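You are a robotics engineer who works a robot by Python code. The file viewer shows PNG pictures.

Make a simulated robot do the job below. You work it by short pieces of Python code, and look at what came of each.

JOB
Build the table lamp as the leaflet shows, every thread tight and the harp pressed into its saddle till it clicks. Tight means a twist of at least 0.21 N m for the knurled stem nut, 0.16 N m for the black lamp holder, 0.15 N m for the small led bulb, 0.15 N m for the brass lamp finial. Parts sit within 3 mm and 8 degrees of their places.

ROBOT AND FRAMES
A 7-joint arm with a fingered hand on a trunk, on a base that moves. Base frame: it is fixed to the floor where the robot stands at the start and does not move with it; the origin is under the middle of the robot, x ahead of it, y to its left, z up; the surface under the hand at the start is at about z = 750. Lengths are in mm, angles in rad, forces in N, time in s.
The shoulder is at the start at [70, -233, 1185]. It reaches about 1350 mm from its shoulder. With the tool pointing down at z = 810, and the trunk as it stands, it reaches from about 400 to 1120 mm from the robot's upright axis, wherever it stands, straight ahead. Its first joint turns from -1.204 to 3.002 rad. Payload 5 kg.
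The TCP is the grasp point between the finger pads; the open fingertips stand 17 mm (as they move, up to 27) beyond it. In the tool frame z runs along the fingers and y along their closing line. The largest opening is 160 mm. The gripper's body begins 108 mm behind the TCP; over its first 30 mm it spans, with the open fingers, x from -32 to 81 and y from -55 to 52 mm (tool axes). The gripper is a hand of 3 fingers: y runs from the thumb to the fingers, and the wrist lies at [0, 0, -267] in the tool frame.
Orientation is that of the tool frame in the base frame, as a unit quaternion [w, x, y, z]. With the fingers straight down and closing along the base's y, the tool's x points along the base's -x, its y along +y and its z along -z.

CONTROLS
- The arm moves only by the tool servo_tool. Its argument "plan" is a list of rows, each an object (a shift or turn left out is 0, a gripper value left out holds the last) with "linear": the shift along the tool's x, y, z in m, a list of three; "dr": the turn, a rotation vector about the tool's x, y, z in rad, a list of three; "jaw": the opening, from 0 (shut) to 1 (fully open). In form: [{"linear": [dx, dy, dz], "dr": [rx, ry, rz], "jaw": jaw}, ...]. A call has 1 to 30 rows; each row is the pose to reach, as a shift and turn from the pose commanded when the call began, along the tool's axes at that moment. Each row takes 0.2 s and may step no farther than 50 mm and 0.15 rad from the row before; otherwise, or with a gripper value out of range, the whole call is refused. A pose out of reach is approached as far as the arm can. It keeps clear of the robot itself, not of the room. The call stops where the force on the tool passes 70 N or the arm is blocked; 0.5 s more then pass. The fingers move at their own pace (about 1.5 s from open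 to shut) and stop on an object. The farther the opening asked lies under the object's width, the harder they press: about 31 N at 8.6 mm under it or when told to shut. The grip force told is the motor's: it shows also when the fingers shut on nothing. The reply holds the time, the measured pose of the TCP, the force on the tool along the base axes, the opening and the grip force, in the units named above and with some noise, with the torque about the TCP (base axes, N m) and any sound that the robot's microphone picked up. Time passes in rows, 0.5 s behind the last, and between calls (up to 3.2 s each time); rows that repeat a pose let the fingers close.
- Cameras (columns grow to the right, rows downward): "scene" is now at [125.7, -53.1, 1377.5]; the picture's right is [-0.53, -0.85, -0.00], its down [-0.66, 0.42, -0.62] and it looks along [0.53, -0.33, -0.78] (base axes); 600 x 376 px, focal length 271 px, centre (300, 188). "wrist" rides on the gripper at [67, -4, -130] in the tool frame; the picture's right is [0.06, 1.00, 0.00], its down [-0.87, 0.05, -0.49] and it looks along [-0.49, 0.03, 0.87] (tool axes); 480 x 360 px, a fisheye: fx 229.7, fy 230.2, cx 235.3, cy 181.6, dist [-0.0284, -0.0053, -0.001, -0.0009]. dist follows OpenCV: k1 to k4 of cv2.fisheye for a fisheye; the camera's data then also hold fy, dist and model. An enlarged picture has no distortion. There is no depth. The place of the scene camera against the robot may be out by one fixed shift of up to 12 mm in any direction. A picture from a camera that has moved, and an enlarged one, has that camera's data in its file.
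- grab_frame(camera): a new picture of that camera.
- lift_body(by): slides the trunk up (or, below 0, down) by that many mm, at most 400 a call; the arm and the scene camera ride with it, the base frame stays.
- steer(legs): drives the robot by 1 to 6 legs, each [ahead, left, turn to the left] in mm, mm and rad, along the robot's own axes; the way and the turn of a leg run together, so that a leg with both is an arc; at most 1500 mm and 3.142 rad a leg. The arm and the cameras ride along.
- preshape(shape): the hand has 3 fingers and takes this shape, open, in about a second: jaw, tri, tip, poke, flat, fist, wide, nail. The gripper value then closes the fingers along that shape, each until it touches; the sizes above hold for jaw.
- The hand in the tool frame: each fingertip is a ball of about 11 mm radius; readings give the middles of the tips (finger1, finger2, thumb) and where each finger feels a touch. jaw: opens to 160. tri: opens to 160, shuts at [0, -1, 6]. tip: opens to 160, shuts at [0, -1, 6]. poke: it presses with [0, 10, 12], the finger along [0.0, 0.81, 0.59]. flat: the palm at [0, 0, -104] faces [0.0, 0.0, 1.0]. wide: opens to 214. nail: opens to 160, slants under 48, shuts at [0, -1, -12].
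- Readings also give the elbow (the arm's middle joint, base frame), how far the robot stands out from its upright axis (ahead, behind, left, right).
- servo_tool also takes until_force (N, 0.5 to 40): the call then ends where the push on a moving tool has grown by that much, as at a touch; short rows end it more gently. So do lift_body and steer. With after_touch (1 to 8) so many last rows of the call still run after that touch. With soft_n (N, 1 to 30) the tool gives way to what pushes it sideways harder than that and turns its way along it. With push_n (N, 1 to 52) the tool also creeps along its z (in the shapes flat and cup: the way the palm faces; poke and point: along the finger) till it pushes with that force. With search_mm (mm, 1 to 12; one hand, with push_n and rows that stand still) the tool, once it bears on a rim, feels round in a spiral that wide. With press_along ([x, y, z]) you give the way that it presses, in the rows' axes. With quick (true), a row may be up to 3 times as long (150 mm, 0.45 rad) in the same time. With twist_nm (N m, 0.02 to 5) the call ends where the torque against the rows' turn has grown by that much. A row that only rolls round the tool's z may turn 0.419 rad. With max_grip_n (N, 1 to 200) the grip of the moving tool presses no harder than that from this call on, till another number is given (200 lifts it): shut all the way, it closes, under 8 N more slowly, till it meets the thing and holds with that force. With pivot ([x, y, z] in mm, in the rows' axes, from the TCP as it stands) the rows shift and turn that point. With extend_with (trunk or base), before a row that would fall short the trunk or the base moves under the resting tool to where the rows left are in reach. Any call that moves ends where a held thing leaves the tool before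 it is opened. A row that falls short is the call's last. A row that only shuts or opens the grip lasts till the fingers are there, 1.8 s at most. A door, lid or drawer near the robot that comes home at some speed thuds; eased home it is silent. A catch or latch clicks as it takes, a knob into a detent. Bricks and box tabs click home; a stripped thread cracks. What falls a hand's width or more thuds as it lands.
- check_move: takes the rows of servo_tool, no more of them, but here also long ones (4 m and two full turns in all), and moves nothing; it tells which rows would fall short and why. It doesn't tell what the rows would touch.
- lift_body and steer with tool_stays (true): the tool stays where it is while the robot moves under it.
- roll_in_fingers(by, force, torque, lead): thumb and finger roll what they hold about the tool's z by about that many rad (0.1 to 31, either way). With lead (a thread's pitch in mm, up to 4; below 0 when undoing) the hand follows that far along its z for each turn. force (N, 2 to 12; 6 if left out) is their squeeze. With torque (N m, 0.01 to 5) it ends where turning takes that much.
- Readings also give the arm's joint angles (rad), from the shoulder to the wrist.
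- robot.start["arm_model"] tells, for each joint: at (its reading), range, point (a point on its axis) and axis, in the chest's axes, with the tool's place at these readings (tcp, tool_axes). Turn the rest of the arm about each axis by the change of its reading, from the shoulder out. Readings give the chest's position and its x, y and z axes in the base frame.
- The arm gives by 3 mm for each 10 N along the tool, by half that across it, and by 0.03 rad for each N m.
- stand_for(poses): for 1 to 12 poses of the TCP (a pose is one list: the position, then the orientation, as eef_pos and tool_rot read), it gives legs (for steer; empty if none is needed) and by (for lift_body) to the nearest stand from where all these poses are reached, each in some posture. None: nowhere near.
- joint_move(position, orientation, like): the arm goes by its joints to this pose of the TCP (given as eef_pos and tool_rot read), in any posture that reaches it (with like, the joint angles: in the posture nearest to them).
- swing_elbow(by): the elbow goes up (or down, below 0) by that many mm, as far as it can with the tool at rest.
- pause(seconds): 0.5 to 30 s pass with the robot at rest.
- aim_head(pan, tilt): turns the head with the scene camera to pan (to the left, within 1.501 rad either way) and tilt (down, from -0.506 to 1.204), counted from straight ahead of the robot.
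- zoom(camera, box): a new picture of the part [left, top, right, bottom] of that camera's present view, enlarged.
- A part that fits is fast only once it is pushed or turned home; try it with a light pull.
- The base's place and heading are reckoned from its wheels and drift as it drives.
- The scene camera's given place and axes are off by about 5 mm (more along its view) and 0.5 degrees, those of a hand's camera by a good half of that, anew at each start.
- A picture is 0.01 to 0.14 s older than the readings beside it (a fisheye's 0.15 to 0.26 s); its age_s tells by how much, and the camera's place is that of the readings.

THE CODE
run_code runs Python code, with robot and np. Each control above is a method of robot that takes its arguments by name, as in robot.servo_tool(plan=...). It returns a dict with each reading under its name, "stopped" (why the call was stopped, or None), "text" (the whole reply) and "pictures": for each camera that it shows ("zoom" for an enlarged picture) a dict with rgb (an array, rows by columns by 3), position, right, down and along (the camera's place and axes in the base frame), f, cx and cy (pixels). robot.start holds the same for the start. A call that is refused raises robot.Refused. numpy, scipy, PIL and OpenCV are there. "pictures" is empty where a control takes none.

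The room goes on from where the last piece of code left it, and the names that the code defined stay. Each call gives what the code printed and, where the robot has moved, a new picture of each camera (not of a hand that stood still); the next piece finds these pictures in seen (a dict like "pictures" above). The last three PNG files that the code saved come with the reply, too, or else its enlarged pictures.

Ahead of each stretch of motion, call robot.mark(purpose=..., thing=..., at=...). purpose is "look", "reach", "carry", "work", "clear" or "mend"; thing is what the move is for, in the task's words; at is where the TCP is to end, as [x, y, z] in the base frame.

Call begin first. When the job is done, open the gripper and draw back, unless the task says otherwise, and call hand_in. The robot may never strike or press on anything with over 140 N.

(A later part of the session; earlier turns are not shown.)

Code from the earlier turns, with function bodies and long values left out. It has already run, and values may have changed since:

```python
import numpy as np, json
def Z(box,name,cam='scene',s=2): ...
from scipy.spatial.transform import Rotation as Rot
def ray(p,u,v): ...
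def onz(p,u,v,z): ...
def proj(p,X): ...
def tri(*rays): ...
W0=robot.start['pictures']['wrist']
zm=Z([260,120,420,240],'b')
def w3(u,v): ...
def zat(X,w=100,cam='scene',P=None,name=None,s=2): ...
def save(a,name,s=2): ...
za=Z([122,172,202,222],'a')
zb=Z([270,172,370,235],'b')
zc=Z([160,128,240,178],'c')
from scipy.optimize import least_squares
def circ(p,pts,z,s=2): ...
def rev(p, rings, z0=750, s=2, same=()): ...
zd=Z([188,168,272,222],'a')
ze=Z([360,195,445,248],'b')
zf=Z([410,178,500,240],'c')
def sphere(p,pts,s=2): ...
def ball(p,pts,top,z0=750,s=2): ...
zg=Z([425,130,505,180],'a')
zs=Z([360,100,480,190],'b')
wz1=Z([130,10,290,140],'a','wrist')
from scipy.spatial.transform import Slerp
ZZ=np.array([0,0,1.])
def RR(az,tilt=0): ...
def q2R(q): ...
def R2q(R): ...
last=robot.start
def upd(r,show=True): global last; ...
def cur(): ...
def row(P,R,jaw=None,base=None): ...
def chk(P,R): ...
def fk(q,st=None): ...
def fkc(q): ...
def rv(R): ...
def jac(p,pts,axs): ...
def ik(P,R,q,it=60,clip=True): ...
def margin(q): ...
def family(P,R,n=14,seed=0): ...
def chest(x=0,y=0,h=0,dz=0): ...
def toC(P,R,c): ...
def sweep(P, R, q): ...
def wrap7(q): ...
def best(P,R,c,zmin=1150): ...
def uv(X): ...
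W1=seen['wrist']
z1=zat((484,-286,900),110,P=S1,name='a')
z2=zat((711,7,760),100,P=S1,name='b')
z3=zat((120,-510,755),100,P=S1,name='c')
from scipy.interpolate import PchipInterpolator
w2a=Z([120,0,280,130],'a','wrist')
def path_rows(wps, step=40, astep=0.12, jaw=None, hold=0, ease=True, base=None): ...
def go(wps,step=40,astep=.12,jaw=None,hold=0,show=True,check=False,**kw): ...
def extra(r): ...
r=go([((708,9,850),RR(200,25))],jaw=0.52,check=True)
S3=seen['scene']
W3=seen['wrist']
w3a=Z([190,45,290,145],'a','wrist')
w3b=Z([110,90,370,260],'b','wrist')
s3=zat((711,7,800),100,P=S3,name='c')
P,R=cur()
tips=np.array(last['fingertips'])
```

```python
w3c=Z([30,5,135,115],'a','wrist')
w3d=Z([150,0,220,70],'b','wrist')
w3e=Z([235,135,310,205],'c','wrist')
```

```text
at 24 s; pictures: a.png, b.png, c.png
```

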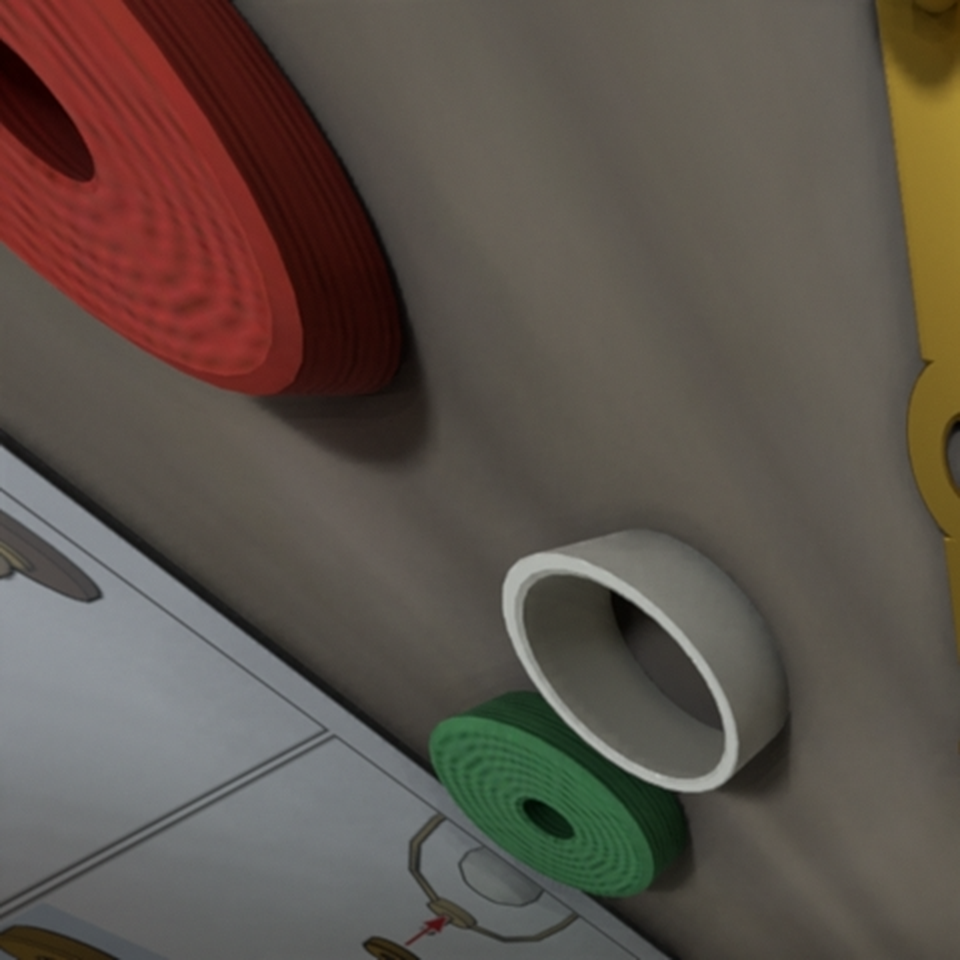

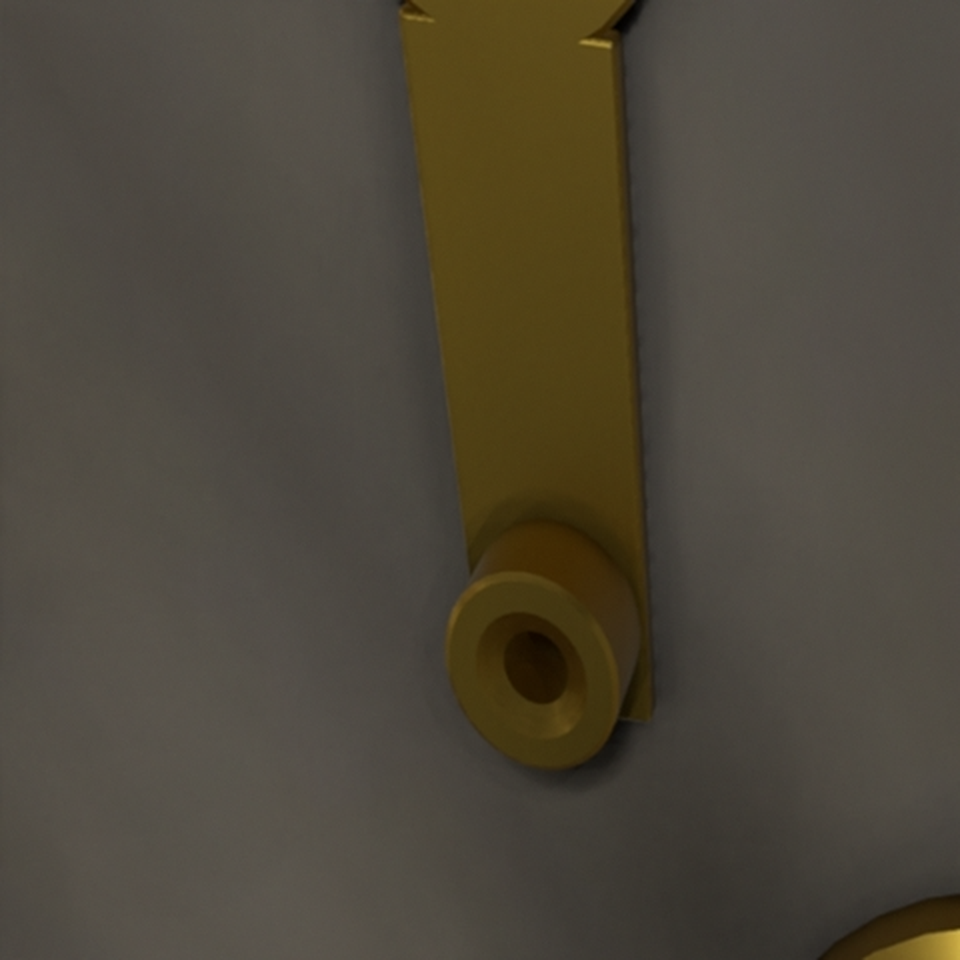

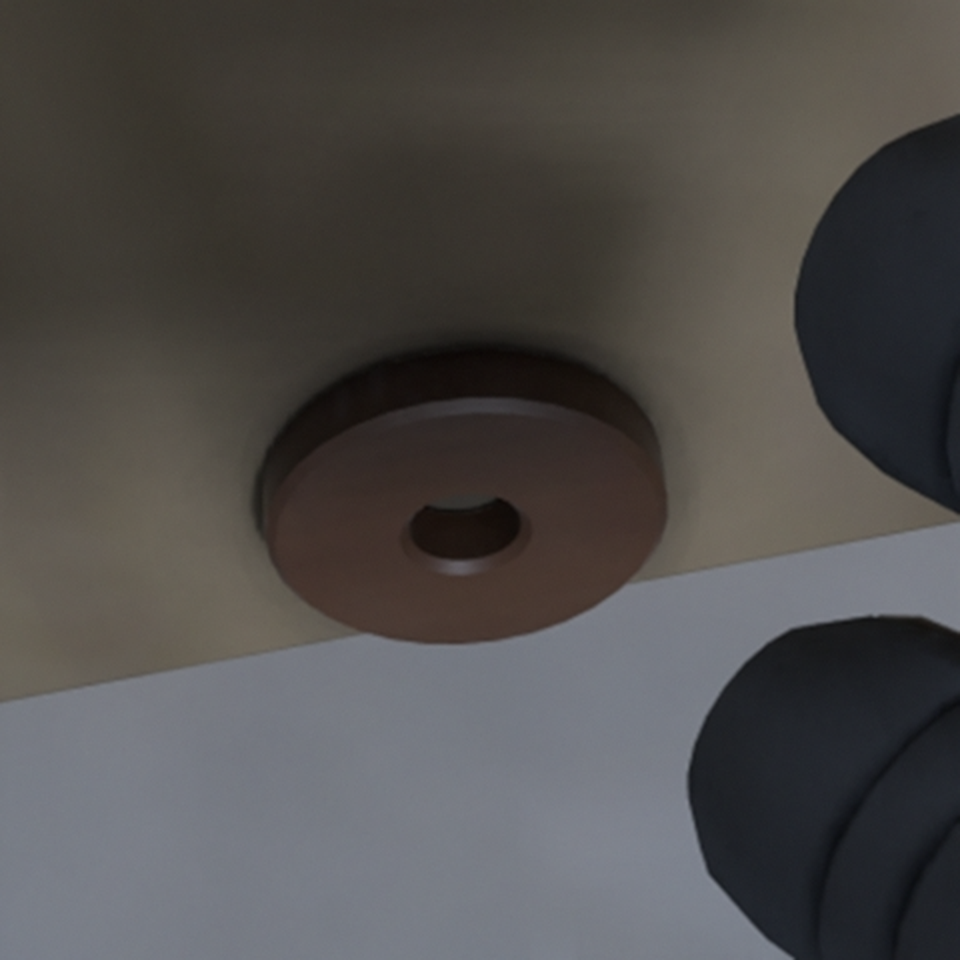

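```python
def cray(p,u,v):
    o,d=ray(p,u,v);return d
def camR(p): 
    M=np.stack([p['right'],p['down'],p['along']],1).astype(float);u,_,v=np.linalg.svd(M);return u@v
OBS=[]  # (group, kind, picture, name, u, v, sigma in mrad)
def ob(g,p,d,s=2,sig=.6):
    for n,(u,v) in d.items(): OBS.append((g,p,n,u/s,v/s,sig))
ob('s0',za,dict(cap=(780,348),discL=(225,252),cupA=(1145,328)))
ob('s0',zc,dict(green=(1006,516),neck=(397,211),ballL=(273,396)))
ob('s0',zd,dict(red=(855,145),nut=(885,544),sad=(331,529),cupA=(160,360),cupB=(471,624),sleeve=(477,117)))
ob('s0',ze,dict(blue=(715,199),ballM=(289,220)))
ob('s0',zf,dict(ballS=(743,352),washer=(639,84)))
ob('s0',zb,dict(discM=(1101,210),foot=(409,371)))
ob('s0',zm,dict(top=(379,95)),sig=1.2)
ob('s0',zs,dict(hub=(603,200)));ob('s0',zg,dict(holder=(653,319)))
ob('w0',wz1,dict(hub=(469,618)),sig=1.5)
ob('w0',W0,dict(top=(1420,460),foot=(1180,324),discM=(961,213),ballM=(1022,83),blue=(899,5),holder=(381,76),red=(1196,531),nut=(1245,435),discL=(1294,651)),s=3,sig=5)
ob('s1',z1,dict(nut=(102,714),red=(36,461),discM=(1039,463),foot=(570,631),top=(606,84)))
ob('s1',z2,dict(cap=(589,376),discL=(185,351),cupA=(834,338),cupB=(1100,502),sad=(973,446),sleeve=(1035,143)))
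ob('s1',z3,dict(disc3=(519,394)))
ob('w1',W1,dict(disc3=(271,46.5),hub=(252.5,212.5),blue=(286,120.5),ballM=(317,124.5),discM=(314.5,154.5),ballS=(226,112),washer=(215.5,141.5)),s=1,sig=5)
ob('w2',w2a,dict(red=(308,168),sleeve=(455,383),green=(357,465),cupB=(640,104),sad=(639,272),cupA=(633,423),cap=(722,553),ballL=(546,743),neck=(460,800),discL=(794,752)),sig=1.2)
ob('s3',s3,dict(cap=(628,458),discL=(223,432),cupA=(873,421),cupB=(1141,586),sad=(1013,529),sleeve=(1075,226),green=(1096,77)))
ob('w3',w3a,dict(cap=(460,577)));ob('w3',w3e,dict(discL=(466,530)));ob('w3',w3d,dict(cupA=(531,674)));ob('w3',w3c,dict(green=(548,819),sleeve=(618,680)),sig=1.5)
HT=dict(cap=14,discL=6,discM=6,disc3=6,cupA=17,cupB=17,sad=3,green=21,red=21,blue=21,nut=12,sleeve=32,neck=15.5,ballL=47.5,ballM=35.3,ballS=22.5,washer=6,holder=38,hub=135.5,foot=24,top=262)
HS={k:1. for k in HT};HS.update(top=5,hub=3,foot=2,ballL=2,ballM=2,ballS=2,cupA=1.5,cupB=1.5)
TIPOBS=[]
def tipob(p,i,pts):
    d,sa=sphere(p,pts);TIPOBS.append((camR(p).T@d,np.array(last['fingertips'][i],float)))
tipob(w3b,0,[(655,430),(664,399),(690,380),(715,380),(668,462)]);tipob(w3b,1,[(628,545),(640,518),(668,505),(692,508),(640,575)]);tipob(w3b,2,[(200,413),(222,414),(246,427),(262,457),(258,490)])
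CT=np.array([67,-4,-130.])
CR=np.mean([q2R(robot.start['tool_rot']).T@camR(W0),cur()[1].T@camR(W3)],0);u_,_,v_=np.linalg.svd(CR);CR=u_@v_
TOUCH=[]
def BA(verbose=True):
    global CAL,PTS,ZT
    names=sorted({o[2] for o in OBS});groups=sorted({o[0] for o in OBS})
    pre=[(groups.index(g),g[0],g[1:]=='0',np.array(p['position'],float),camR(p),camR(p).T@cray(p,u,v),names.index(n),sg) for g,p,n,u,v,sg in OBS]
    X0=[]
    for n in names:
        g,p,_,u,v,_=[o for o in OBS if o[2]==n][-1];X0.append(onz(p,u,v,752+HT[n]))
    N=len(names);G=len(groups)
    def f(x,det=False):
        wp,wr,sp,sr,sh,od,zt=x[0:3],x[3:6],x[6:9],x[9:12],x[12:15],x[15:18],x[18]
        X=x[19:19+3*N].reshape(N,3);E=x[19+3*N:].reshape(G,6)
        Rw=Rot.from_rotvec(wr/1000).as_matrix();Rs=Rot.from_rotvec(sr/1000).as_matrix();Ro=Rot.from_rotvec([0,0,od[2]/1000]).as_matrix()
        RE=Rot.from_rotvec(E[:,3:]/1000).as_matrix()
        res=[]
        for gi,k,st0,o,Rc,d,ni,sg in pre:
            if k=='w':o=o+Rc@wp;R=Rc@Rw
            else:o=o+Rc@sp+sh;R=Rc@Rs
            o=o+E[gi,:3];R=RE[gi]@R
            if st0:o=Ro@o+np.r_[od[:2],0];R=Ro@R
            v=X[ni]-o;res.append(np.cross(v/np.linalg.norm(v),R@d)*1000/sg)
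        if det:return res
        for d,T in TIPOBS:
            res.append(np.cross(T-(CT+CR@wp),CR@Rw@d)/.8)
        res+= [wp/2.5,wr/5,sp/5,sr/8,sh/7,od/np.array([4,4,6]),[(zt-750)/6],(E/np.array([.6,.6,.6,1.2,1.2,1.2])).ravel(),[(X[i,2]-zt-HT[n])/HS[n] for i,n in enumerate(names)],[(zt-z)/.6 for z in TOUCH]]
        return np.concatenate(res)
    x0=np.r_[np.zeros(18),752,np.ravel(X0),np.zeros(6*G)]
    r=least_squares(f,x0,loss='soft_l1',f_scale=2.);x=r.x
    sd=np.sqrt(np.diag(np.linalg.inv(r.jac.T@r.jac)))
    CAL=dict(wp=x[0:3],wr=x[3:6],sp=x[6:9],sr=x[9:12],sh=x[12:15],od=x[15:18]);ZT=x[18]
    PTS={n:x[19+3*i:22+3*i] for i,n in enumerate(names)}
    if verbose:
        print('cost',round(r.cost,1),CAL,'zt',round(ZT,2),'sd',sd[:19])
        for i,n in enumerate(names):print(n,PTS[n],sd[19+3*i:22+3*i])
        print('worst',sorted([(round(float(np.linalg.norm(e)),1),o[0],o[2]) for e,o in zip(f(x,True),OBS)])[-6:])
def cal(p,k):
    q=dict(p);Rc=camR(p)
    if k=='w':o=np.array(p['position'])+Rc@CAL['wp'];R=Rc@Rot.from_rotvec(CAL['wr']/1000).as_matrix()
    else:o=np.array(p['position'])+Rc@CAL['sp']+CAL['sh'];R=Rc@Rot.from_rotvec(CAL['sr']/1000).as_matrix()
    q.update(position=o,right=R[:,0],down=R[:,1],along=R[:,2]);return q
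BA()
```

```text
cost 17.0 {'wp': array([-0.84, -2.17, -1.1 ]), 'wr': array([-0.23,  3.64,  1.23]), 'sp': array([ 0.59, -2.24,  2.98]), 'sr': array([-3.11,  1.26, -0.2 ]), 'sh': array([ 5.46, -2.41, -2.06]), 'od': array([0.16, 1.67, 6.29])} zt 763.39 sd [0.59 0.57 1.21 2.2  2.19 2.14 4.16 4.29 4.25 3.42 2.98 1.72 4.53 4.46 4.49 1.25 1.47 1.81 1.36]
ballL [815.17 -49.19 809.58] [2.09 1.1  2.04]
ballM [ 356.22 -430.52  796.71] [1.53 1.5  1.99]
ballS [ 250.04 -637.44  785.46] [1.88 2.25 2.22]
blue [ 322.86 -508.06  784.92] [1.59 1.51 1.62]
cap [700.73   6.43 777.22] [1.3  0.98 1.47]
cupA [667.64 -52.07 779.69] [1.23 0.91 1.53]
cupB [575.52 -81.72 780.44] [1.28 0.95 1.67]
disc3 [ 134.25 -480.18  769.43] [1.67 1.73 1.66]
discL [785.14  90.65 769.82] [1.48 1.16 1.41]
discM [ 447.72 -451.74  769.36] [1.49 1.34 1.61]
foot [ 482.87 -279.91  788.69] [1.5  1.24 2.09]
green [ 733.27 -164.44  784.41] [1.45 1.04 1.43]
holder [ 376.99 -799.14  801.19] [2.12 2.44 1.66]
hub [ 476.77 -654.68  896.14] [1.73 1.46 1.76]
neck [894.23 -87.78 778.89] [2.07 1.22 1.65]
nut [ 555.01 -156.4   775.17] [1.34 1.   1.65]
red [ 641.38 -191.79  784.85] [1.41 1.01 1.58]
sad [621.61 -66.99 766.25] [1.3  0.96 1.57]
sleeve [ 679.45 -127.28  796.16] [1.3  0.97 1.43]
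top [ 483.61 -279.88 1019.71] [1.58 1.46 1.79]
washer [ 315.94 -696.98  769.62] [1.95 2.08 1.67]
worst [(0.9, 'w0', 'discL'), (1.0, 's0', 'discL'), (1.0, 'w1', 'washer'), (1.1, 'w3', 'sleeve'), (1.2, 'w2', 'sleeve'), (1.3, 'w1', 'ballM')]
at 24 s; pictures: none, as the robot has not moved
```

```python
print(rev(cal(w3a,'w'),[[(238,335),(300,275),(372,240),(455,225),(545,240),(620,280),(680,335)],[(188,505),(205,415),(283,323),(380,274),(480,266),(575,285),(665,350),(720,432),(734,520),(705,630),(620,720),(540,753),(465,762),(385,752),(300,712),(222,635)],[(397,578),(415,537),(460,520),(505,537),(522,578),(503,617),(460,633),(415,617)]],z0=ZT,same=[(0,1)]))
print(rev(cal(w3e,'w'),[[(285,425),(350,375),(460,349),(570,360),(635,405)],[(268,540),(290,465),(370,412),(470,397),(570,409),(640,447),(667,505),(630,582),(550,628),(450,644),(360,631),(290,590)],[(410,530),(435,555),(465,560),(500,551),(521,525)]],z0=ZT,same=[(0,1)]))
def pinch2(span,az,th=30,F=(15,7.),T=(.2,4.1),dh=0.):
    # thumb + finger1 pinch with level pinch line; span = distance between tip middles
    dx=F[0]-T[0];dz=F[1]-T[1];dy=np.sqrt(span**2-dx**2-dz**2)
    f=np.array([F[0],dy/2-1.3,F[1]]);t=np.array([T[0],-dy/2-1.3,T[1]])
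    d=(f-t)/span;n0=np.array([-np.sin(np.radians(th)),0,-np.cos(np.radians(th))])
    n=n0-(n0@d)*d;n/=np.linalg.norm(n);n=n+d*dh/span;n/=np.linalg.norm(n)
    a=np.array([1.,0,0]);a=a-(a@n)*n;a/=np.linalg.norm(a)
    A=np.array([np.cos(np.radians(az)),np.sin(np.radians(az)),0])
    R=np.stack([A,np.cross(ZZ,A),ZZ],1)@np.stack([a,np.cross(n,a),n],0)
    return R,(f+t)/2,dy-22.7,n
Rg,M,gap,n=pinch2(79.5,200,30,dh=-.6)
print(Rg,M,gap,n,'stem at palm',M+n*(-104-M[2])/n[2])
for t in([15,38,7],[-15,38,7],[.2,-40.4,4.1],[67,-4,-130]):print(Rg@(np.array(t)-M))
for P in [(701,6,780),(484,-280,1050),(484,-280,800)]:print(chk(P,Rg))
```

```text
{'c': array([701.33,   6.29]), 'd': array([58.1 , 58.1 , 13.24]), 'h': array([ 7.19, 13.29]), 'err': np.float64(0.38)}
{'c': array([785.41,  90.38]), 'd': array([40.25, 40.27, 10.98]), 'h': array([6.06, 6.1 ]), 'err': np.float64(0.69)}
[[-0.82 -0.4   0.4 ]
 [-0.3   0.91  0.29]
 [-0.48  0.12 -0.87]] [ 7.6  -1.3   5.55] 55.35638987296299 [-0.48  0.12 -0.87] stem at palm [ -53.19   13.33 -104.  ]
[-21.19  33.95  -0.27]
[ 3.51 42.94 14.19]
[ 21.11 -33.77   0.29]
[-102.54  -59.26   88.79]
every row is in reach
fingertips at the last pose, as now bent (base frame): [[673.0, 50.0, 772.0], [698.0, 59.0, 786.0], [725.0, -42.0, 769.0]]
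every row is in reach
fingertips at the last pose, as now bent (base frame): [[453.0, -234.0, 1041.0], [478.0, -225.0, 1055.0], [505.0, -327.0, 1039.0]]
every row is in reach
fingertips at the last pose, as now bent (base frame): [[454.0, -234.0, 791.0], [478.0, -225.0, 805.0], [506.0, -326.0, 788.0]]
at 24 s; pictures: scene, wrist
```

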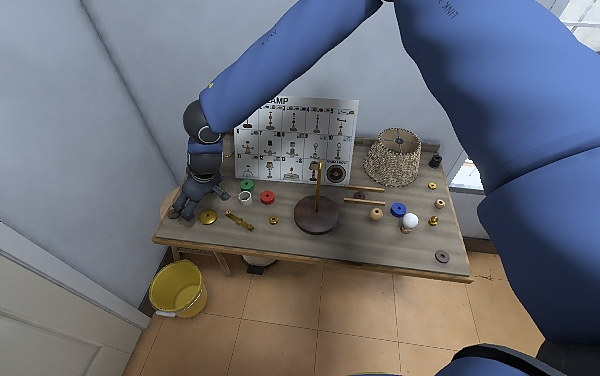

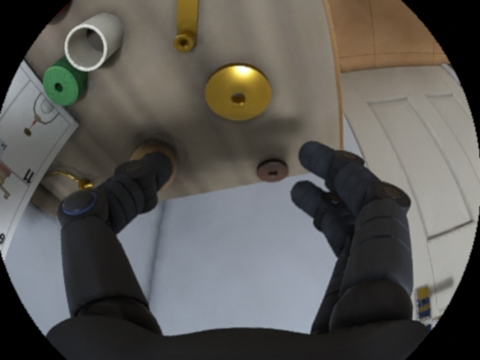

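```python
Rg,M,gap,n=pinch2(79.3,200,30,dh=-1)
Ccap=np.array([701.3,6.3,ZT+11.5])
Pg=Ccap-Rg@M;print(Pg)
r=go([(Pg+[0,0,14],Rg)],jaw=68/160,step=30,hold=1)
w4=Z([150,110,330,250],'a','wrist')
print(w4['position'],seen['wrist']['position'] if 0 else '', cur()[1].T@(w4['position']-cur()[0]))
for i in range(3):
    g=robot.grab_frame(camera='wrist');print(g['pictures']['wrist']['position'],g.get('eef_pos'),g.get('clock'))
```

```text
[704.78   8.19 783.53]
t 25.3 stop None pos [704.5, 9.3, 797.3] az 203.2 tilt 29.1 roll 6.3 F [-0.1, -0.1, -0.8] T [0.02, -0.01, 0.01] gap 67.4 grip 0.1
     {'fingertips': [[14.8, 43.9, 5.9], [-15.8, 44.1, 5.7], [0.3, -45.9, 5.5]], 'joint angles': [1.646, 0.267, -2.194, 1.854, -0.497, -0.332, 0.635], 'elbow': [410.0, -408.7, 1361.1], "joints allow a turn about the tool's z of": [2.618, -3.84]}
[600.4 -50.3 876.7]  [  64.96   -4.82 -128.26]
[600.4 -50.3 876.7] None None
[600.4 -50.3 876.7] None None
[600.4 -50.3 876.7] None None
at 25 s; pictures: scene, wrist, a.png
```

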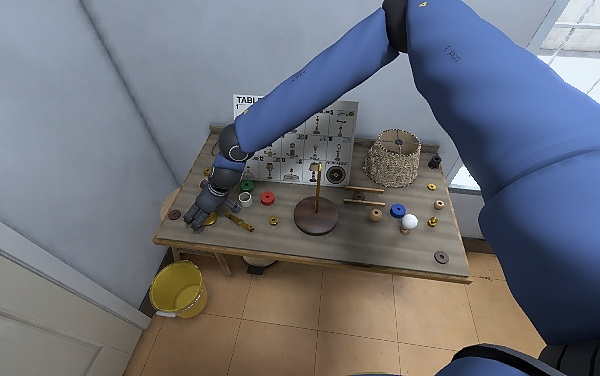

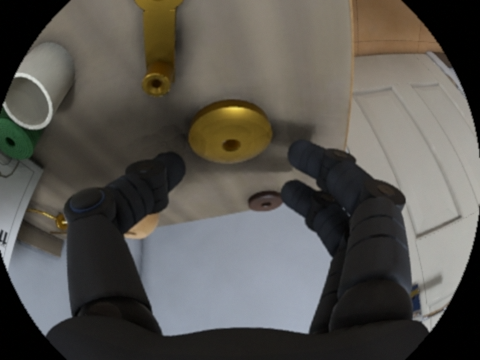

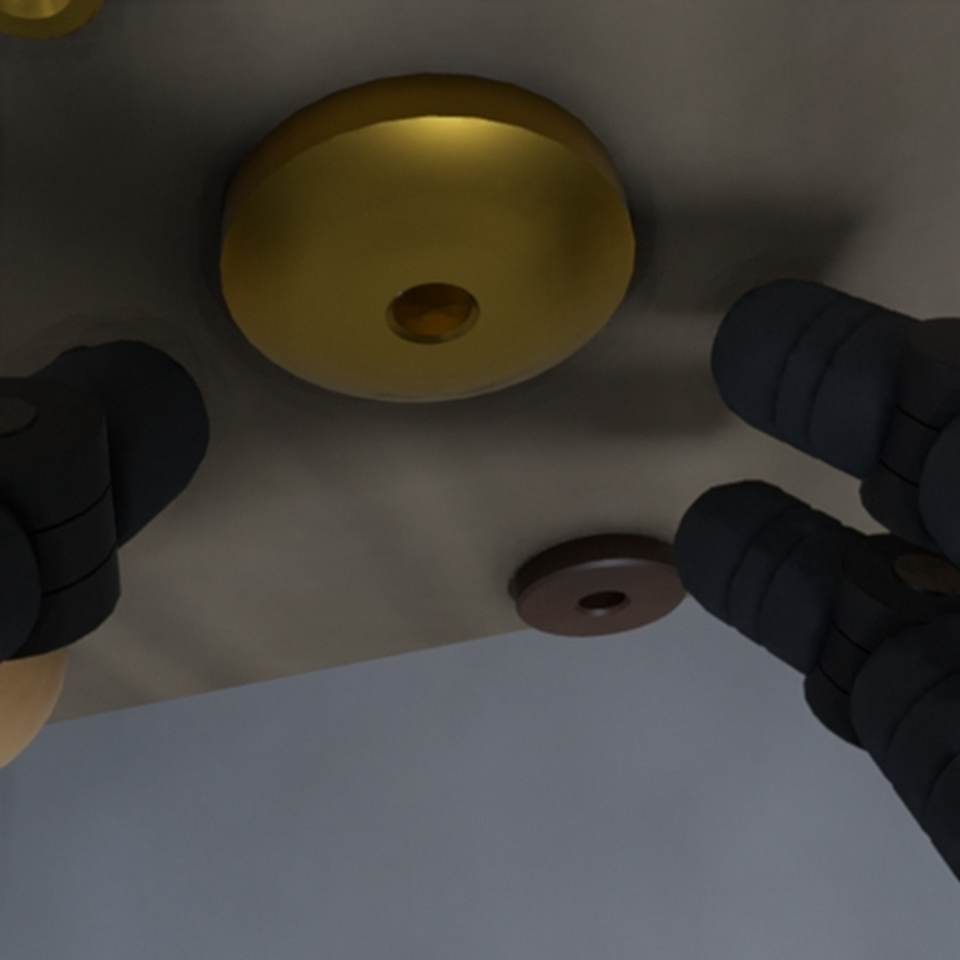

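```python
def fitrings(views,X0,n0=ZZ,tilt=False,s=2,fixz=None):
    # views: list of (picture,[(diam,height,pixels),...]); returns the origin of the body (and its axis)
    data=[(ray(p,u/s,v/s),d,h) for p,rings in views for d,h,pts in rings for u,v in pts]
    def f(x):
        n=n0 if not tilt else Rot.from_rotvec([x[3],x[4],0]).apply(n0)
        out=[]
        for (o,dd),d,h in data:
            C=x[:3]+n*h;t=((C-o)@n)/(dd@n);Q=o+t*dd-C;r=np.linalg.norm(Q)
            e=Q/r;tg=np.cross(n,e);m=np.cross(tg,dd);m/=np.linalg.norm(m)
            out.append((r-d/2)*abs(m@e))
        if fixz is not None:out.append((x[2]-fixz)*3)
        return out
    r=least_squares(f,np.r_[X0,[0,0]] if tilt else X0)
    n=n0 if not tilt else Rot.from_rotvec([r.x[3],r.x[4],0]).apply(n0)
    return r.x[:3],n,round(float(np.abs(r.fun).max()),2)
capr=[(58.1,0,[(240,168),(290,115),(360,83),(430,73),(500,80),(560,108),(605,152)]),(58.1,7.2,[(220,265),(235,210),(290,157),(370,122),(445,115),(520,127),(590,166),(626,210),(635,255),(610,315),(550,365),(480,395),(410,402),(330,387),(260,342)]),(13.2,13.3,[(386,314),(400,291),(434,282),(467,289),(480,310),(465,334),(432,343),(400,335)])]
print(fitrings([(cal(w4,'w'),capr)],[701,6,763]),fitrings([(cal(w4,'w'),capr)],[701,6,763],tilt=True))
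def toolpose(p):
    R=camR(p)@CR.T;return np.array(p['position'])-R@CT,R
print(toolpose(w4),cur())
tipob(w4,0,[(712,355),(722,315),(750,290),(785,280),(722,392)]);tipob(w4,1,[(674,545),(688,508),(715,487),(750,481),(688,590)]);tipob(w4,2,[(115,341),(160,350),(195,380),(210,425),(200,460)])
for d,T in TIPOBS:
    o=CT+CR@CAL['wp'];dd=CR@Rot.from_rotvec(CAL['wr']/1000).apply(d);print(o+dd*((T-o)@dd),T)
```

```text
(array([703.44,   6.26, 761.37]), array([0., 0., 1.]), 0.81) (array([703.62,   6.52, 761.15]), array([ 0.  , -0.02,  1.  ]), 0.52)
(array([707.2 ,   9.38, 796.47]), array([[-0.82, -0.39,  0.41],
       [-0.3 ,  0.91,  0.28],
       [-0.48,  0.11, -0.87]])) (array([704.5,   9.3, 797.3]), array([[-0.82, -0.39,  0.41],
       [-0.3 ,  0.91,  0.28],
       [-0.48,  0.11, -0.87]]))
[14.88 51.56  6.98] [14.9 51.3  7.1]
[-15.7   51.59   7.06] [-15.5  51.8   7.1]
[  0.52 -53.81   4.33] [  0.2 -54.    4.1]
[15.63 42.86  6.59] [14.8 43.9  5.9]
[-15.17  43.44   6.33] [-15.8  44.1   5.7]
[  0.12 -44.66   5.77] [  0.3 -45.9   5.5]
at 25 s; pictures: none, as the robot has not moved
```

```python
def wc(p,pose=None):
    P,R=pose or cur();q=dict(p);Rc=R@CR@Rot.from_rotvec(CAL['wr']/1000).as_matrix()
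    q.update(position=P+R@(CT+CR@CAL['wp']),right=Rc[:,0],down=Rc[:,1],along=Rc[:,2]);return q
X,_,_=fitrings([(wc(w4),capr)],[701,6,763]);print(X)
Rg,M,gap,n=pinch2(79.3,200,30,F=(15.2,6.3),T=(.2,5.5),dh=-1);M[1]=-1.0
Pg=X+[0,0,11.5]-Rg@M;print(Pg,gap,n)
rows=[row(Pg+[0,0,6],Rg),row(Pg+[0,0,3],Rg),row(Pg+[0,0,1],Rg),row(Pg+[0,0,-.5],Rg),row(Pg+[0,0,-2],Rg),row(Pg+[0,0,-3.5],Rg)]
r=upd(robot.servo_tool(plan=rows,until_force=2.5));extra(r)
P,R=cur();print('tips z',[(P+R@np.array(t))[2] for t in last['fingertips']])
w5=Z([150,110,330,250],'a','wrist')
```

```text
[700.71   6.18 762.27]
[704.18   7.86 782.73] 55.164305044095784 [-0.49  0.09 -0.87]
t 26.8 stop stopped in row 4: the force on the tool changed by as much as was asked; the commanded pose now lies on the row's line, as far along as the tool got pos [705.4, 7.4, 785.3] az 202.6 tilt 29.3 roll 4.8 F [0.1, -0.2, 1.1] T [-0.05, -0.03, -0.03] gap 68.3 grip 0.0
     {'fingertips': [[15.3, 45.0, 5.5], [-14.7, 45.3, 6.4], [-0.3, -46.0, 5.0]], 'touch': [None, None, [6.2, -51.2, 17.8]], 'joint angles': [1.63, 0.258, -2.201, 1.848, -0.501, -0.367, 0.632], 'elbow': [414.7, -405.4, 1351.2], "joints allow a turn about the tool's z of": [2.793, -3.84], 'stopped in row 4': "the force on the tool changed by as much as was asked; the commanded pose now lies on the row's line, as far along as the tool got"}
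['touch: [-, -, [6.2, -51.2, 17.8]]', "joints allow a turn about the tool's z of: [2.793, -3.84]", "stopped in row 4: the force on the tool changed by as much as was asked; the commanded pose now lies on the row's line, as far along as the tool got"]
tips z [np.float64(776.7997284168381), np.float64(790.6775639910325), np.float64(777.2754761204804)]
at 27 s; pictures: scene, wrist, a.png
```

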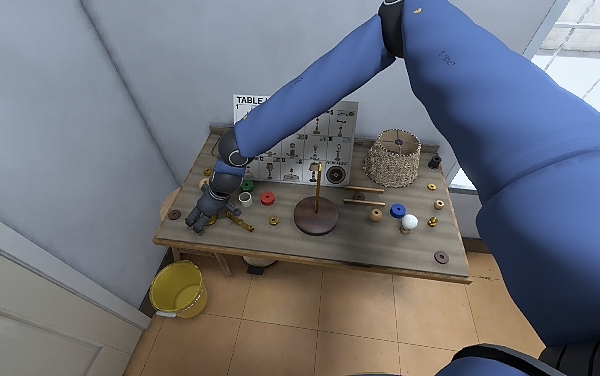

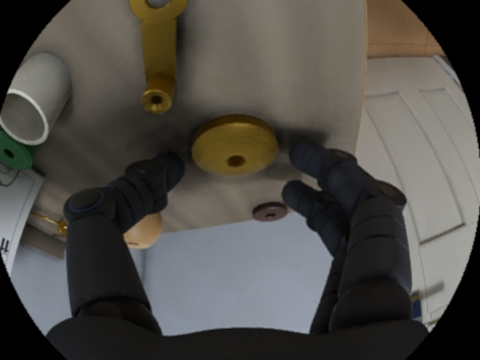

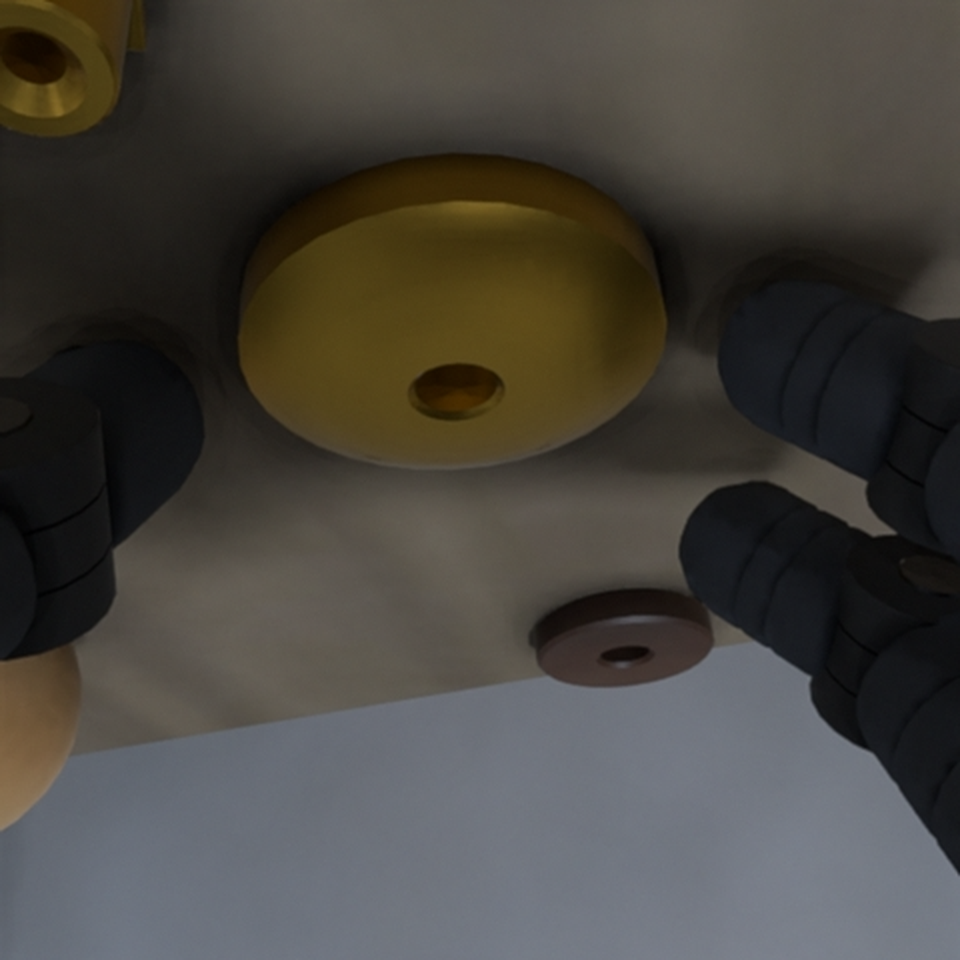

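```python
capr5=[(58.1,0,[(262,245),(320,192),(390,163),(460,153),(530,162),(590,187),(637,228)]),(58.1,7.2,[(238,345),(255,295),(310,242),(390,210),(470,201),(545,211),(620,248),(657,290),(667,325),(640,385),(580,435),(510,461),(440,468),(355,455),(280,415)]),(13.2,13.3,[(407,395),(422,372),(457,362),(491,369),(505,390),(489,412),(455,421),(421,414)])]
X,_,e=fitrings([(wc(w5),capr5)],[701,6,763]);P,R=cur();print(X,e,'M',P+R@M, 'touch',P+R@np.array([6.2,-51.2,17.8]))
a=Z([130,130,210,200],'a','wrist');b=Z([270,120,350,200],'b','wrist');c=zat((701,6,770),70,P=seen['scene'],name='c')
```

```text
[702.78   7.14 762.26] 0.52 M [701.97   5.69 776.33] touch [727.46 -37.01 762.55]
at 27 s; pictures: a.png, b.png, c.png
```

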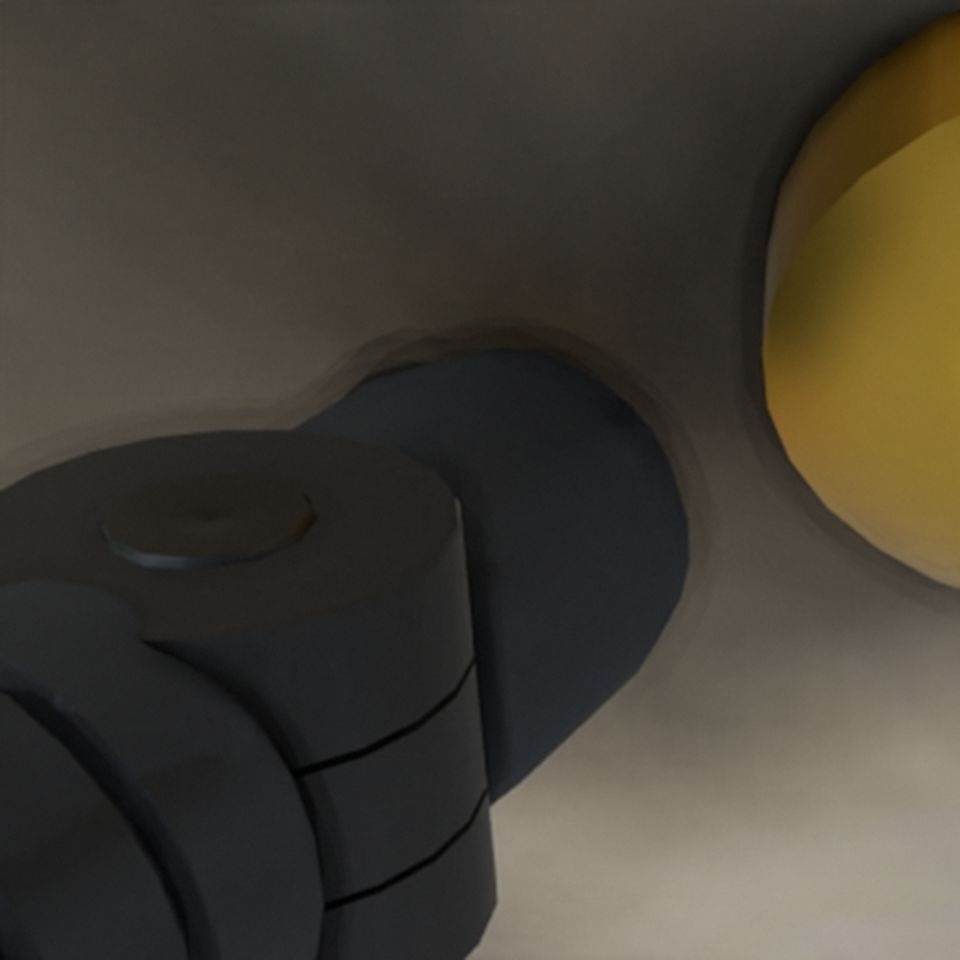

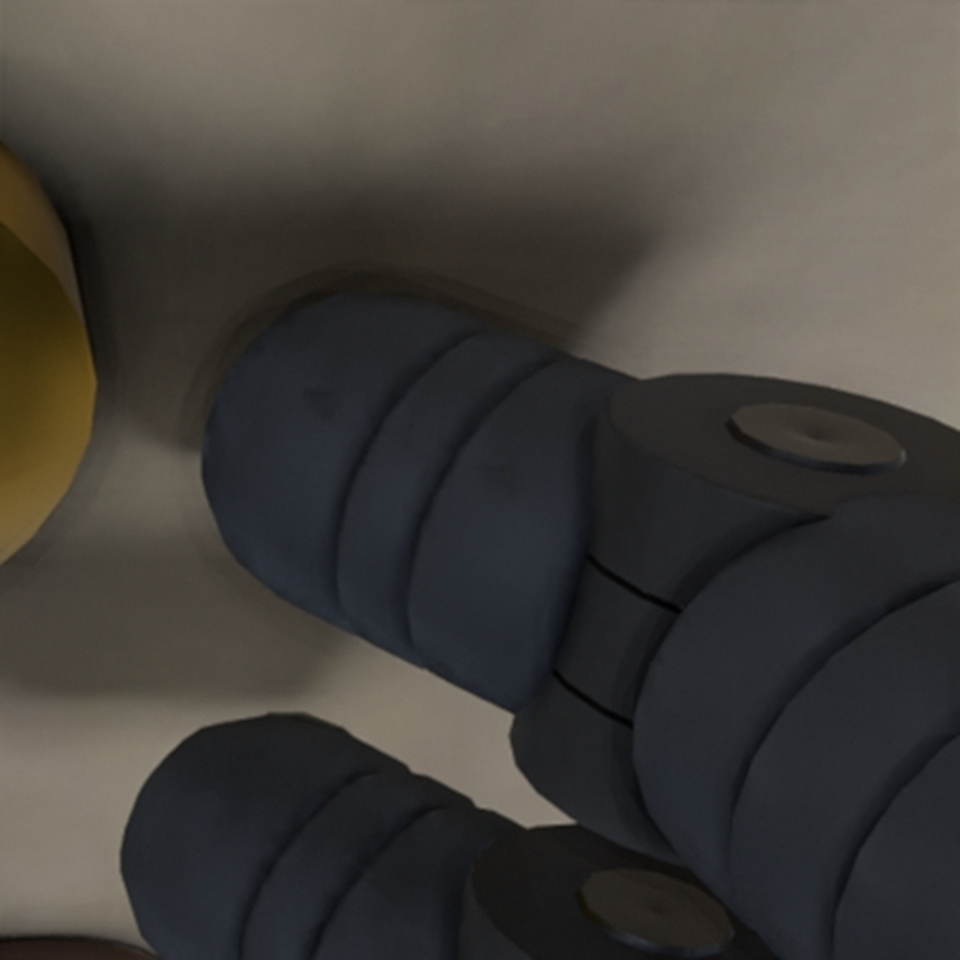

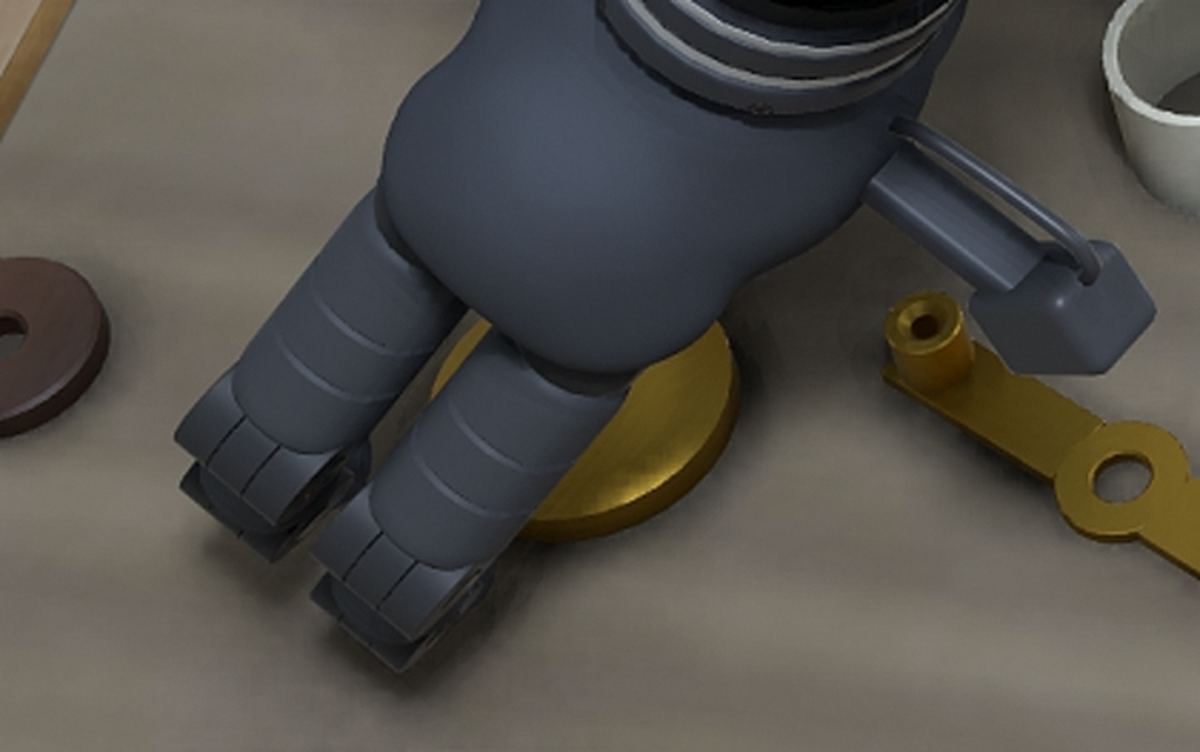

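```python
TOUCH.append(762.5)
P,R=cur()
Rg2,M2,gap,n=pinch2(77,200,30,F=(15.2,6.0),T=(.0,5.3),dh=-1.9)
Pg=np.r_[X[:2],P[2]+(R@M)[2]-.7]-Rg2@M
print(Pg-P,gap)
robot.mark(purpose='reach',thing='brass base cap',at=[float(v) for v in Pg])
rows=[row(Pg,Rg2),row(Pg,Rg2,46/160),row(Pg,Rg2,46/160),row(Pg,Rg2,46/160)]
r=upd(robot.servo_tool(plan=rows,max_grip_n=12));extra(r)
w6=Z([150,110,330,250],'a','wrist')
```

```text
[ 0.82  1.48 -0.71] 52.78158715872368
t 28.4 stop None pos [704.1, 9.9, 786.4] az 202.6 tilt 29.3 roll 5.1 F [-1.5, 1.3, 7.4] T [0.01, 0.04, -0.01] gap 42.8 grip 1.8
     {'mean force': [-0.96, 0.93, 4.26], 'fingertips': [[15.2, 34.6, 7.0], [-14.9, 29.9, 6.4], [0.5, -29.7, 3.4]], 'touch': [[16.7, 28.1, 11.6], None, [6.1, -26.3, 11.0]], 'joint angles': [1.628, 0.257, -2.197, 1.845, -0.501, -0.363, 0.632], 'elbow': [416.2, -405.8, 1350.5], "joints allow a turn about the tool's z of": [2.793, -3.84]}
['mean force: [-0.96, 0.93, 4.26]', 'touch: [[16.7, 28.1, 11.6], -, [6.1, -26.3, 11.0]]', "joints allow a turn about the tool's z of: [2.793, -3.84]"]
at 28 s; pictures: scene, wrist, a.png
```

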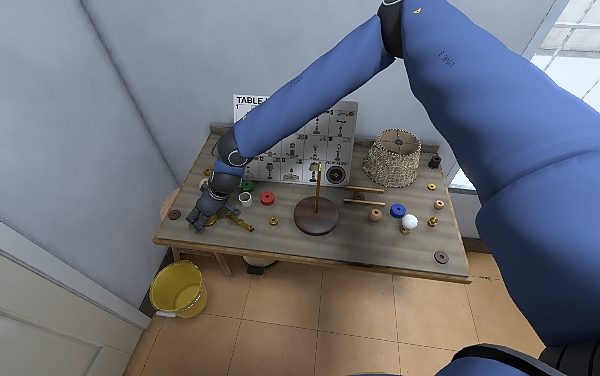

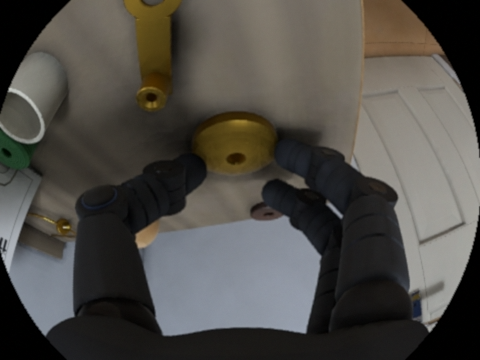

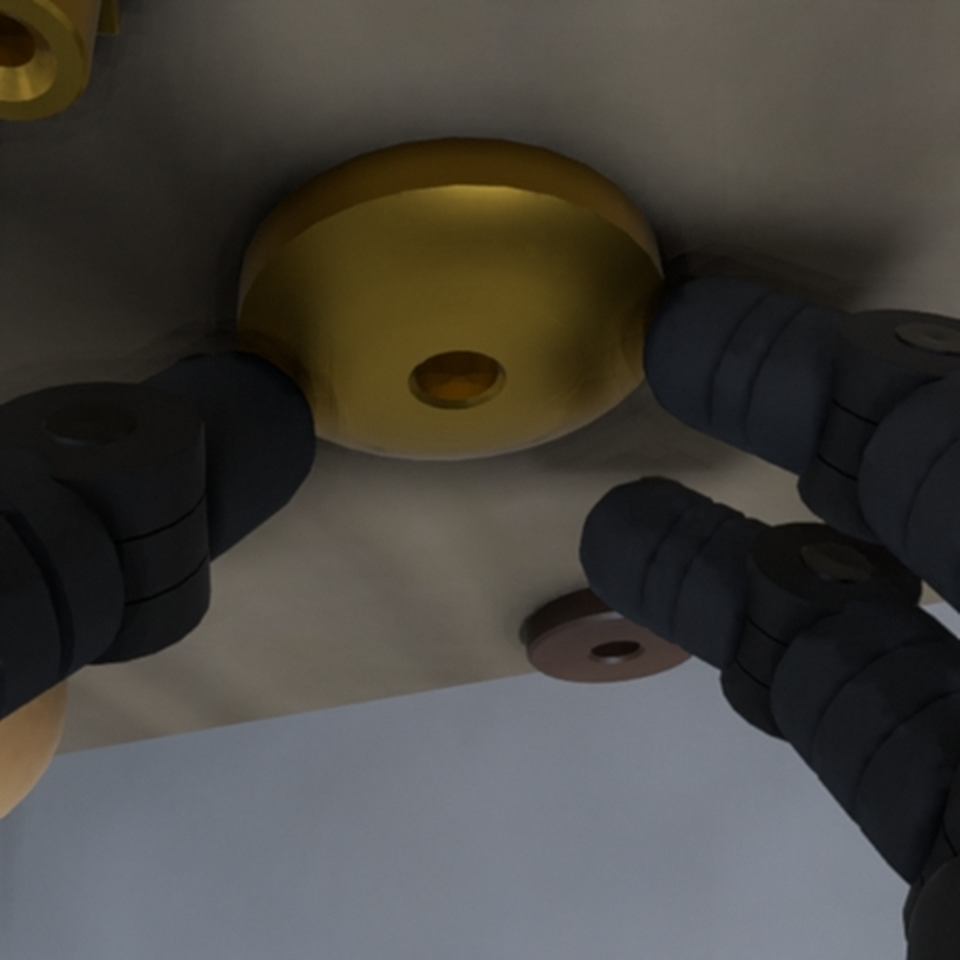

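```python
capr6=[(58.1,0,[(262,232),(320,178),(390,148),(460,138),(530,147),(590,172),(637,213)]),(58.1,7.2,[(238,330),(255,280),(310,227),(390,194),(470,185),(545,196),(620,233),(657,275),(580,425),(510,452),(440,460),(355,447)]),(13.2,13.3,[(408,383),(422,360),(457,350),(491,357),(506,378),(489,400),(455,409),(421,402)])]
X,_,e=fitrings([(wc(w6),capr6)],[701,6,763]);print(X,e)
X=np.array([701.3,6.5,762.5])
Rv=RR(200,0);Pg=X+[0,0,18.5]-Rv@np.array([0,1.,0])
robot.mark(purpose='mend',thing='brass base cap',at=[float(v) for v in Pg])
P,R=cur()
rows=[row(P+[0,0,1],R,68/160)]+path_rows([((P+Pg)/2+[0,0,7],Rot.from_matrix([R,Rv]).mean().as_matrix()),(Pg+[0,0,6],Rv)],jaw=68/160,hold=1)
r=upd(robot.servo_tool(plan=rows));extra(r)
w7=Z([150,110,330,250],'a','wrist')
```

```text
[699.82   8.99 762.82] 0.44
t 30.8 stop None pos [705.0, 2.7, 783.6] az 200.1 tilt -0.0 roll -0.1 F [0.4, 0.3, -0.3] T [0.0, 0.0, 0.01] gap 67.8 grip 0.1
     {'fingertips': [[14.7, 45.7, 5.8], [-14.5, 43.9, 5.9], [0.0, -46.5, 5.1]], 'joint angles': [1.695, -0.009, -2.19, 1.559, -0.953, 0.124, 0.794], 'elbow': [482.2, -271.1, 1387.9], "joints allow a turn about the tool's z of": [2.443, -4.014]}
["joints allow a turn about the tool's z of: [2.443, -4.014]"]
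at 31 s; pictures: scene, wrist, a.png
```

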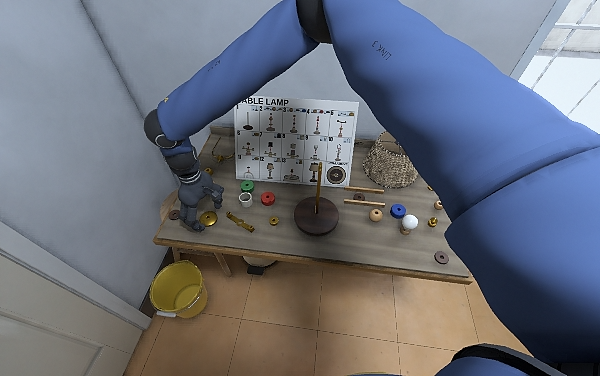

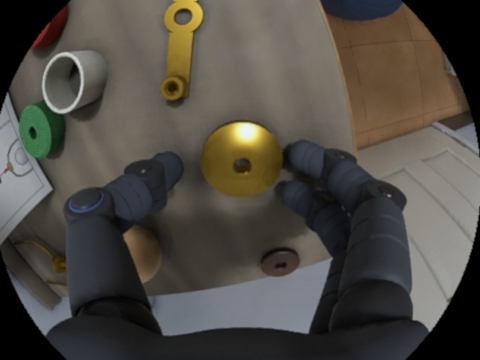

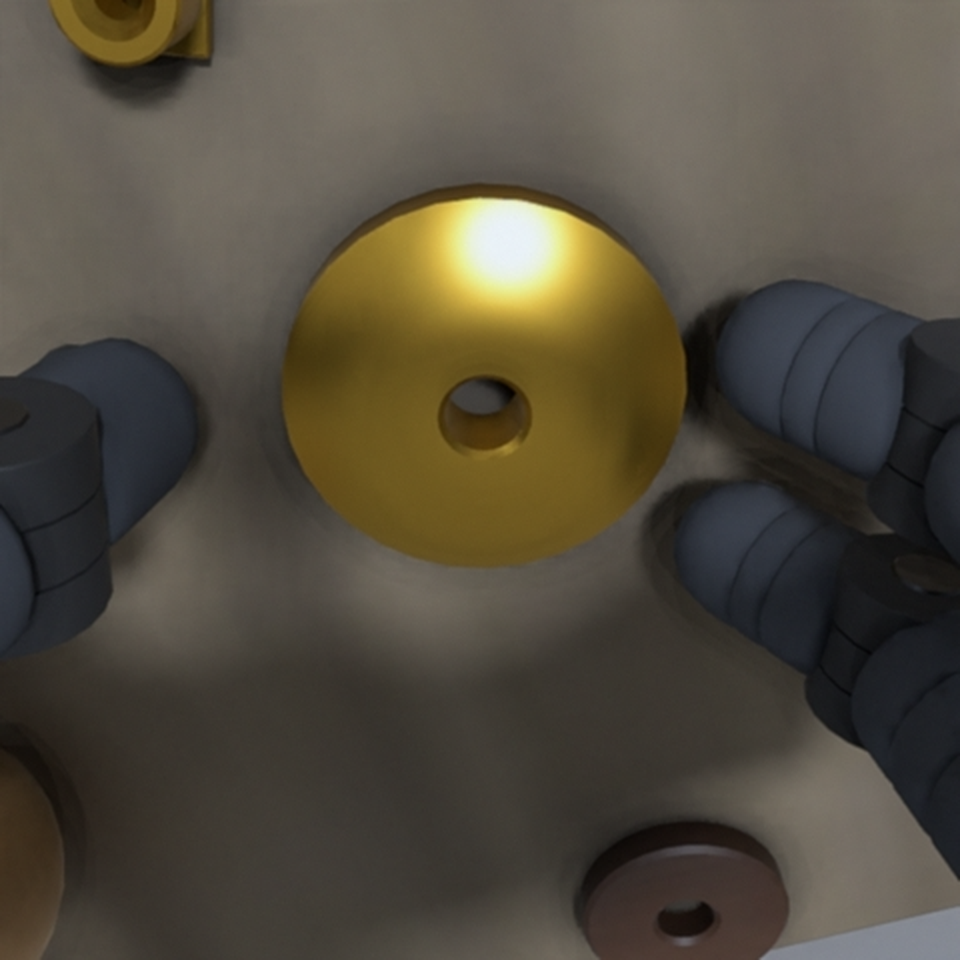

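```python
capr7=[(58.1,7.2,[(282,390),(295,315),(345,248),(415,208),(485,197),(560,210),(630,258),(672,320),(686,385),(665,460),(615,520),(550,557),(480,568),(400,552),(335,510),(295,450)]),(13.2,13.3,[(438,417),(452,387),(485,375),(518,387),(532,416),(518,446),(485,458),(452,446)])]
X,_,e=fitrings([(wc(w7),capr7)],[701,6,763]);P,R=cur();print(X,e,R.T@(X-P))
Pg=X+[0,0,18.5]-Rv@np.array([0,1.,0]);print(Pg-P)
Q=np.r_[Pg[:2],P[2]]
rows=[row(Q,Rv)]+[row(Q+[0,0,-d],Rv) for d in(1.5,3,4.5,6,7.5)]
r=upd(robot.servo_tool(plan=rows,until_force=2.5))
P,R=cur();print('tips z',[(P+R@np.array(t))[2] for t in last['fingertips']])
w8=Z([150,110,330,250],'a','wrist')
```

```text
[701.58   5.89 760.48] 0.39 [ 2.1   4.22 23.12]
[-3.08  2.25 -4.62]
t 32.4 stop stopped in row 6: the force on the tool changed by as much as was asked; the commanded pose now lies on the row's line, as far along as the tool got pos [701.8, 6.2, 779.7] az 200.1 tilt 0.0 roll 0.0 F [-0.6, -0.2, 0.7] T [0.0, 0.0, -0.01] gap 68.1 grip 0.0
     {'fingertips': [[14.7, 45.7, 5.8], [-14.5, 43.9, 5.9], [0.0, -46.5, 5.1]], 'touch': [None, [-14.3, 45.4, 18.8], None], 'joint angles': [1.688, -0.009, -2.19, 1.562, -0.953, 0.117, 0.799], 'elbow': [482.3, -270.5, 1387.1], "joints allow a turn about the tool's z of": [2.443, -4.014], 'stopped in row 6': "the force on the tool changed by as much as was asked; the commanded pose now lies on the row's line, as far along as the tool got"}
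tips z [np.float64(773.9000000000001), np.float64(773.8000000000001), np.float64(774.6)]
at 32 s; pictures: scene, wrist, a.png
```

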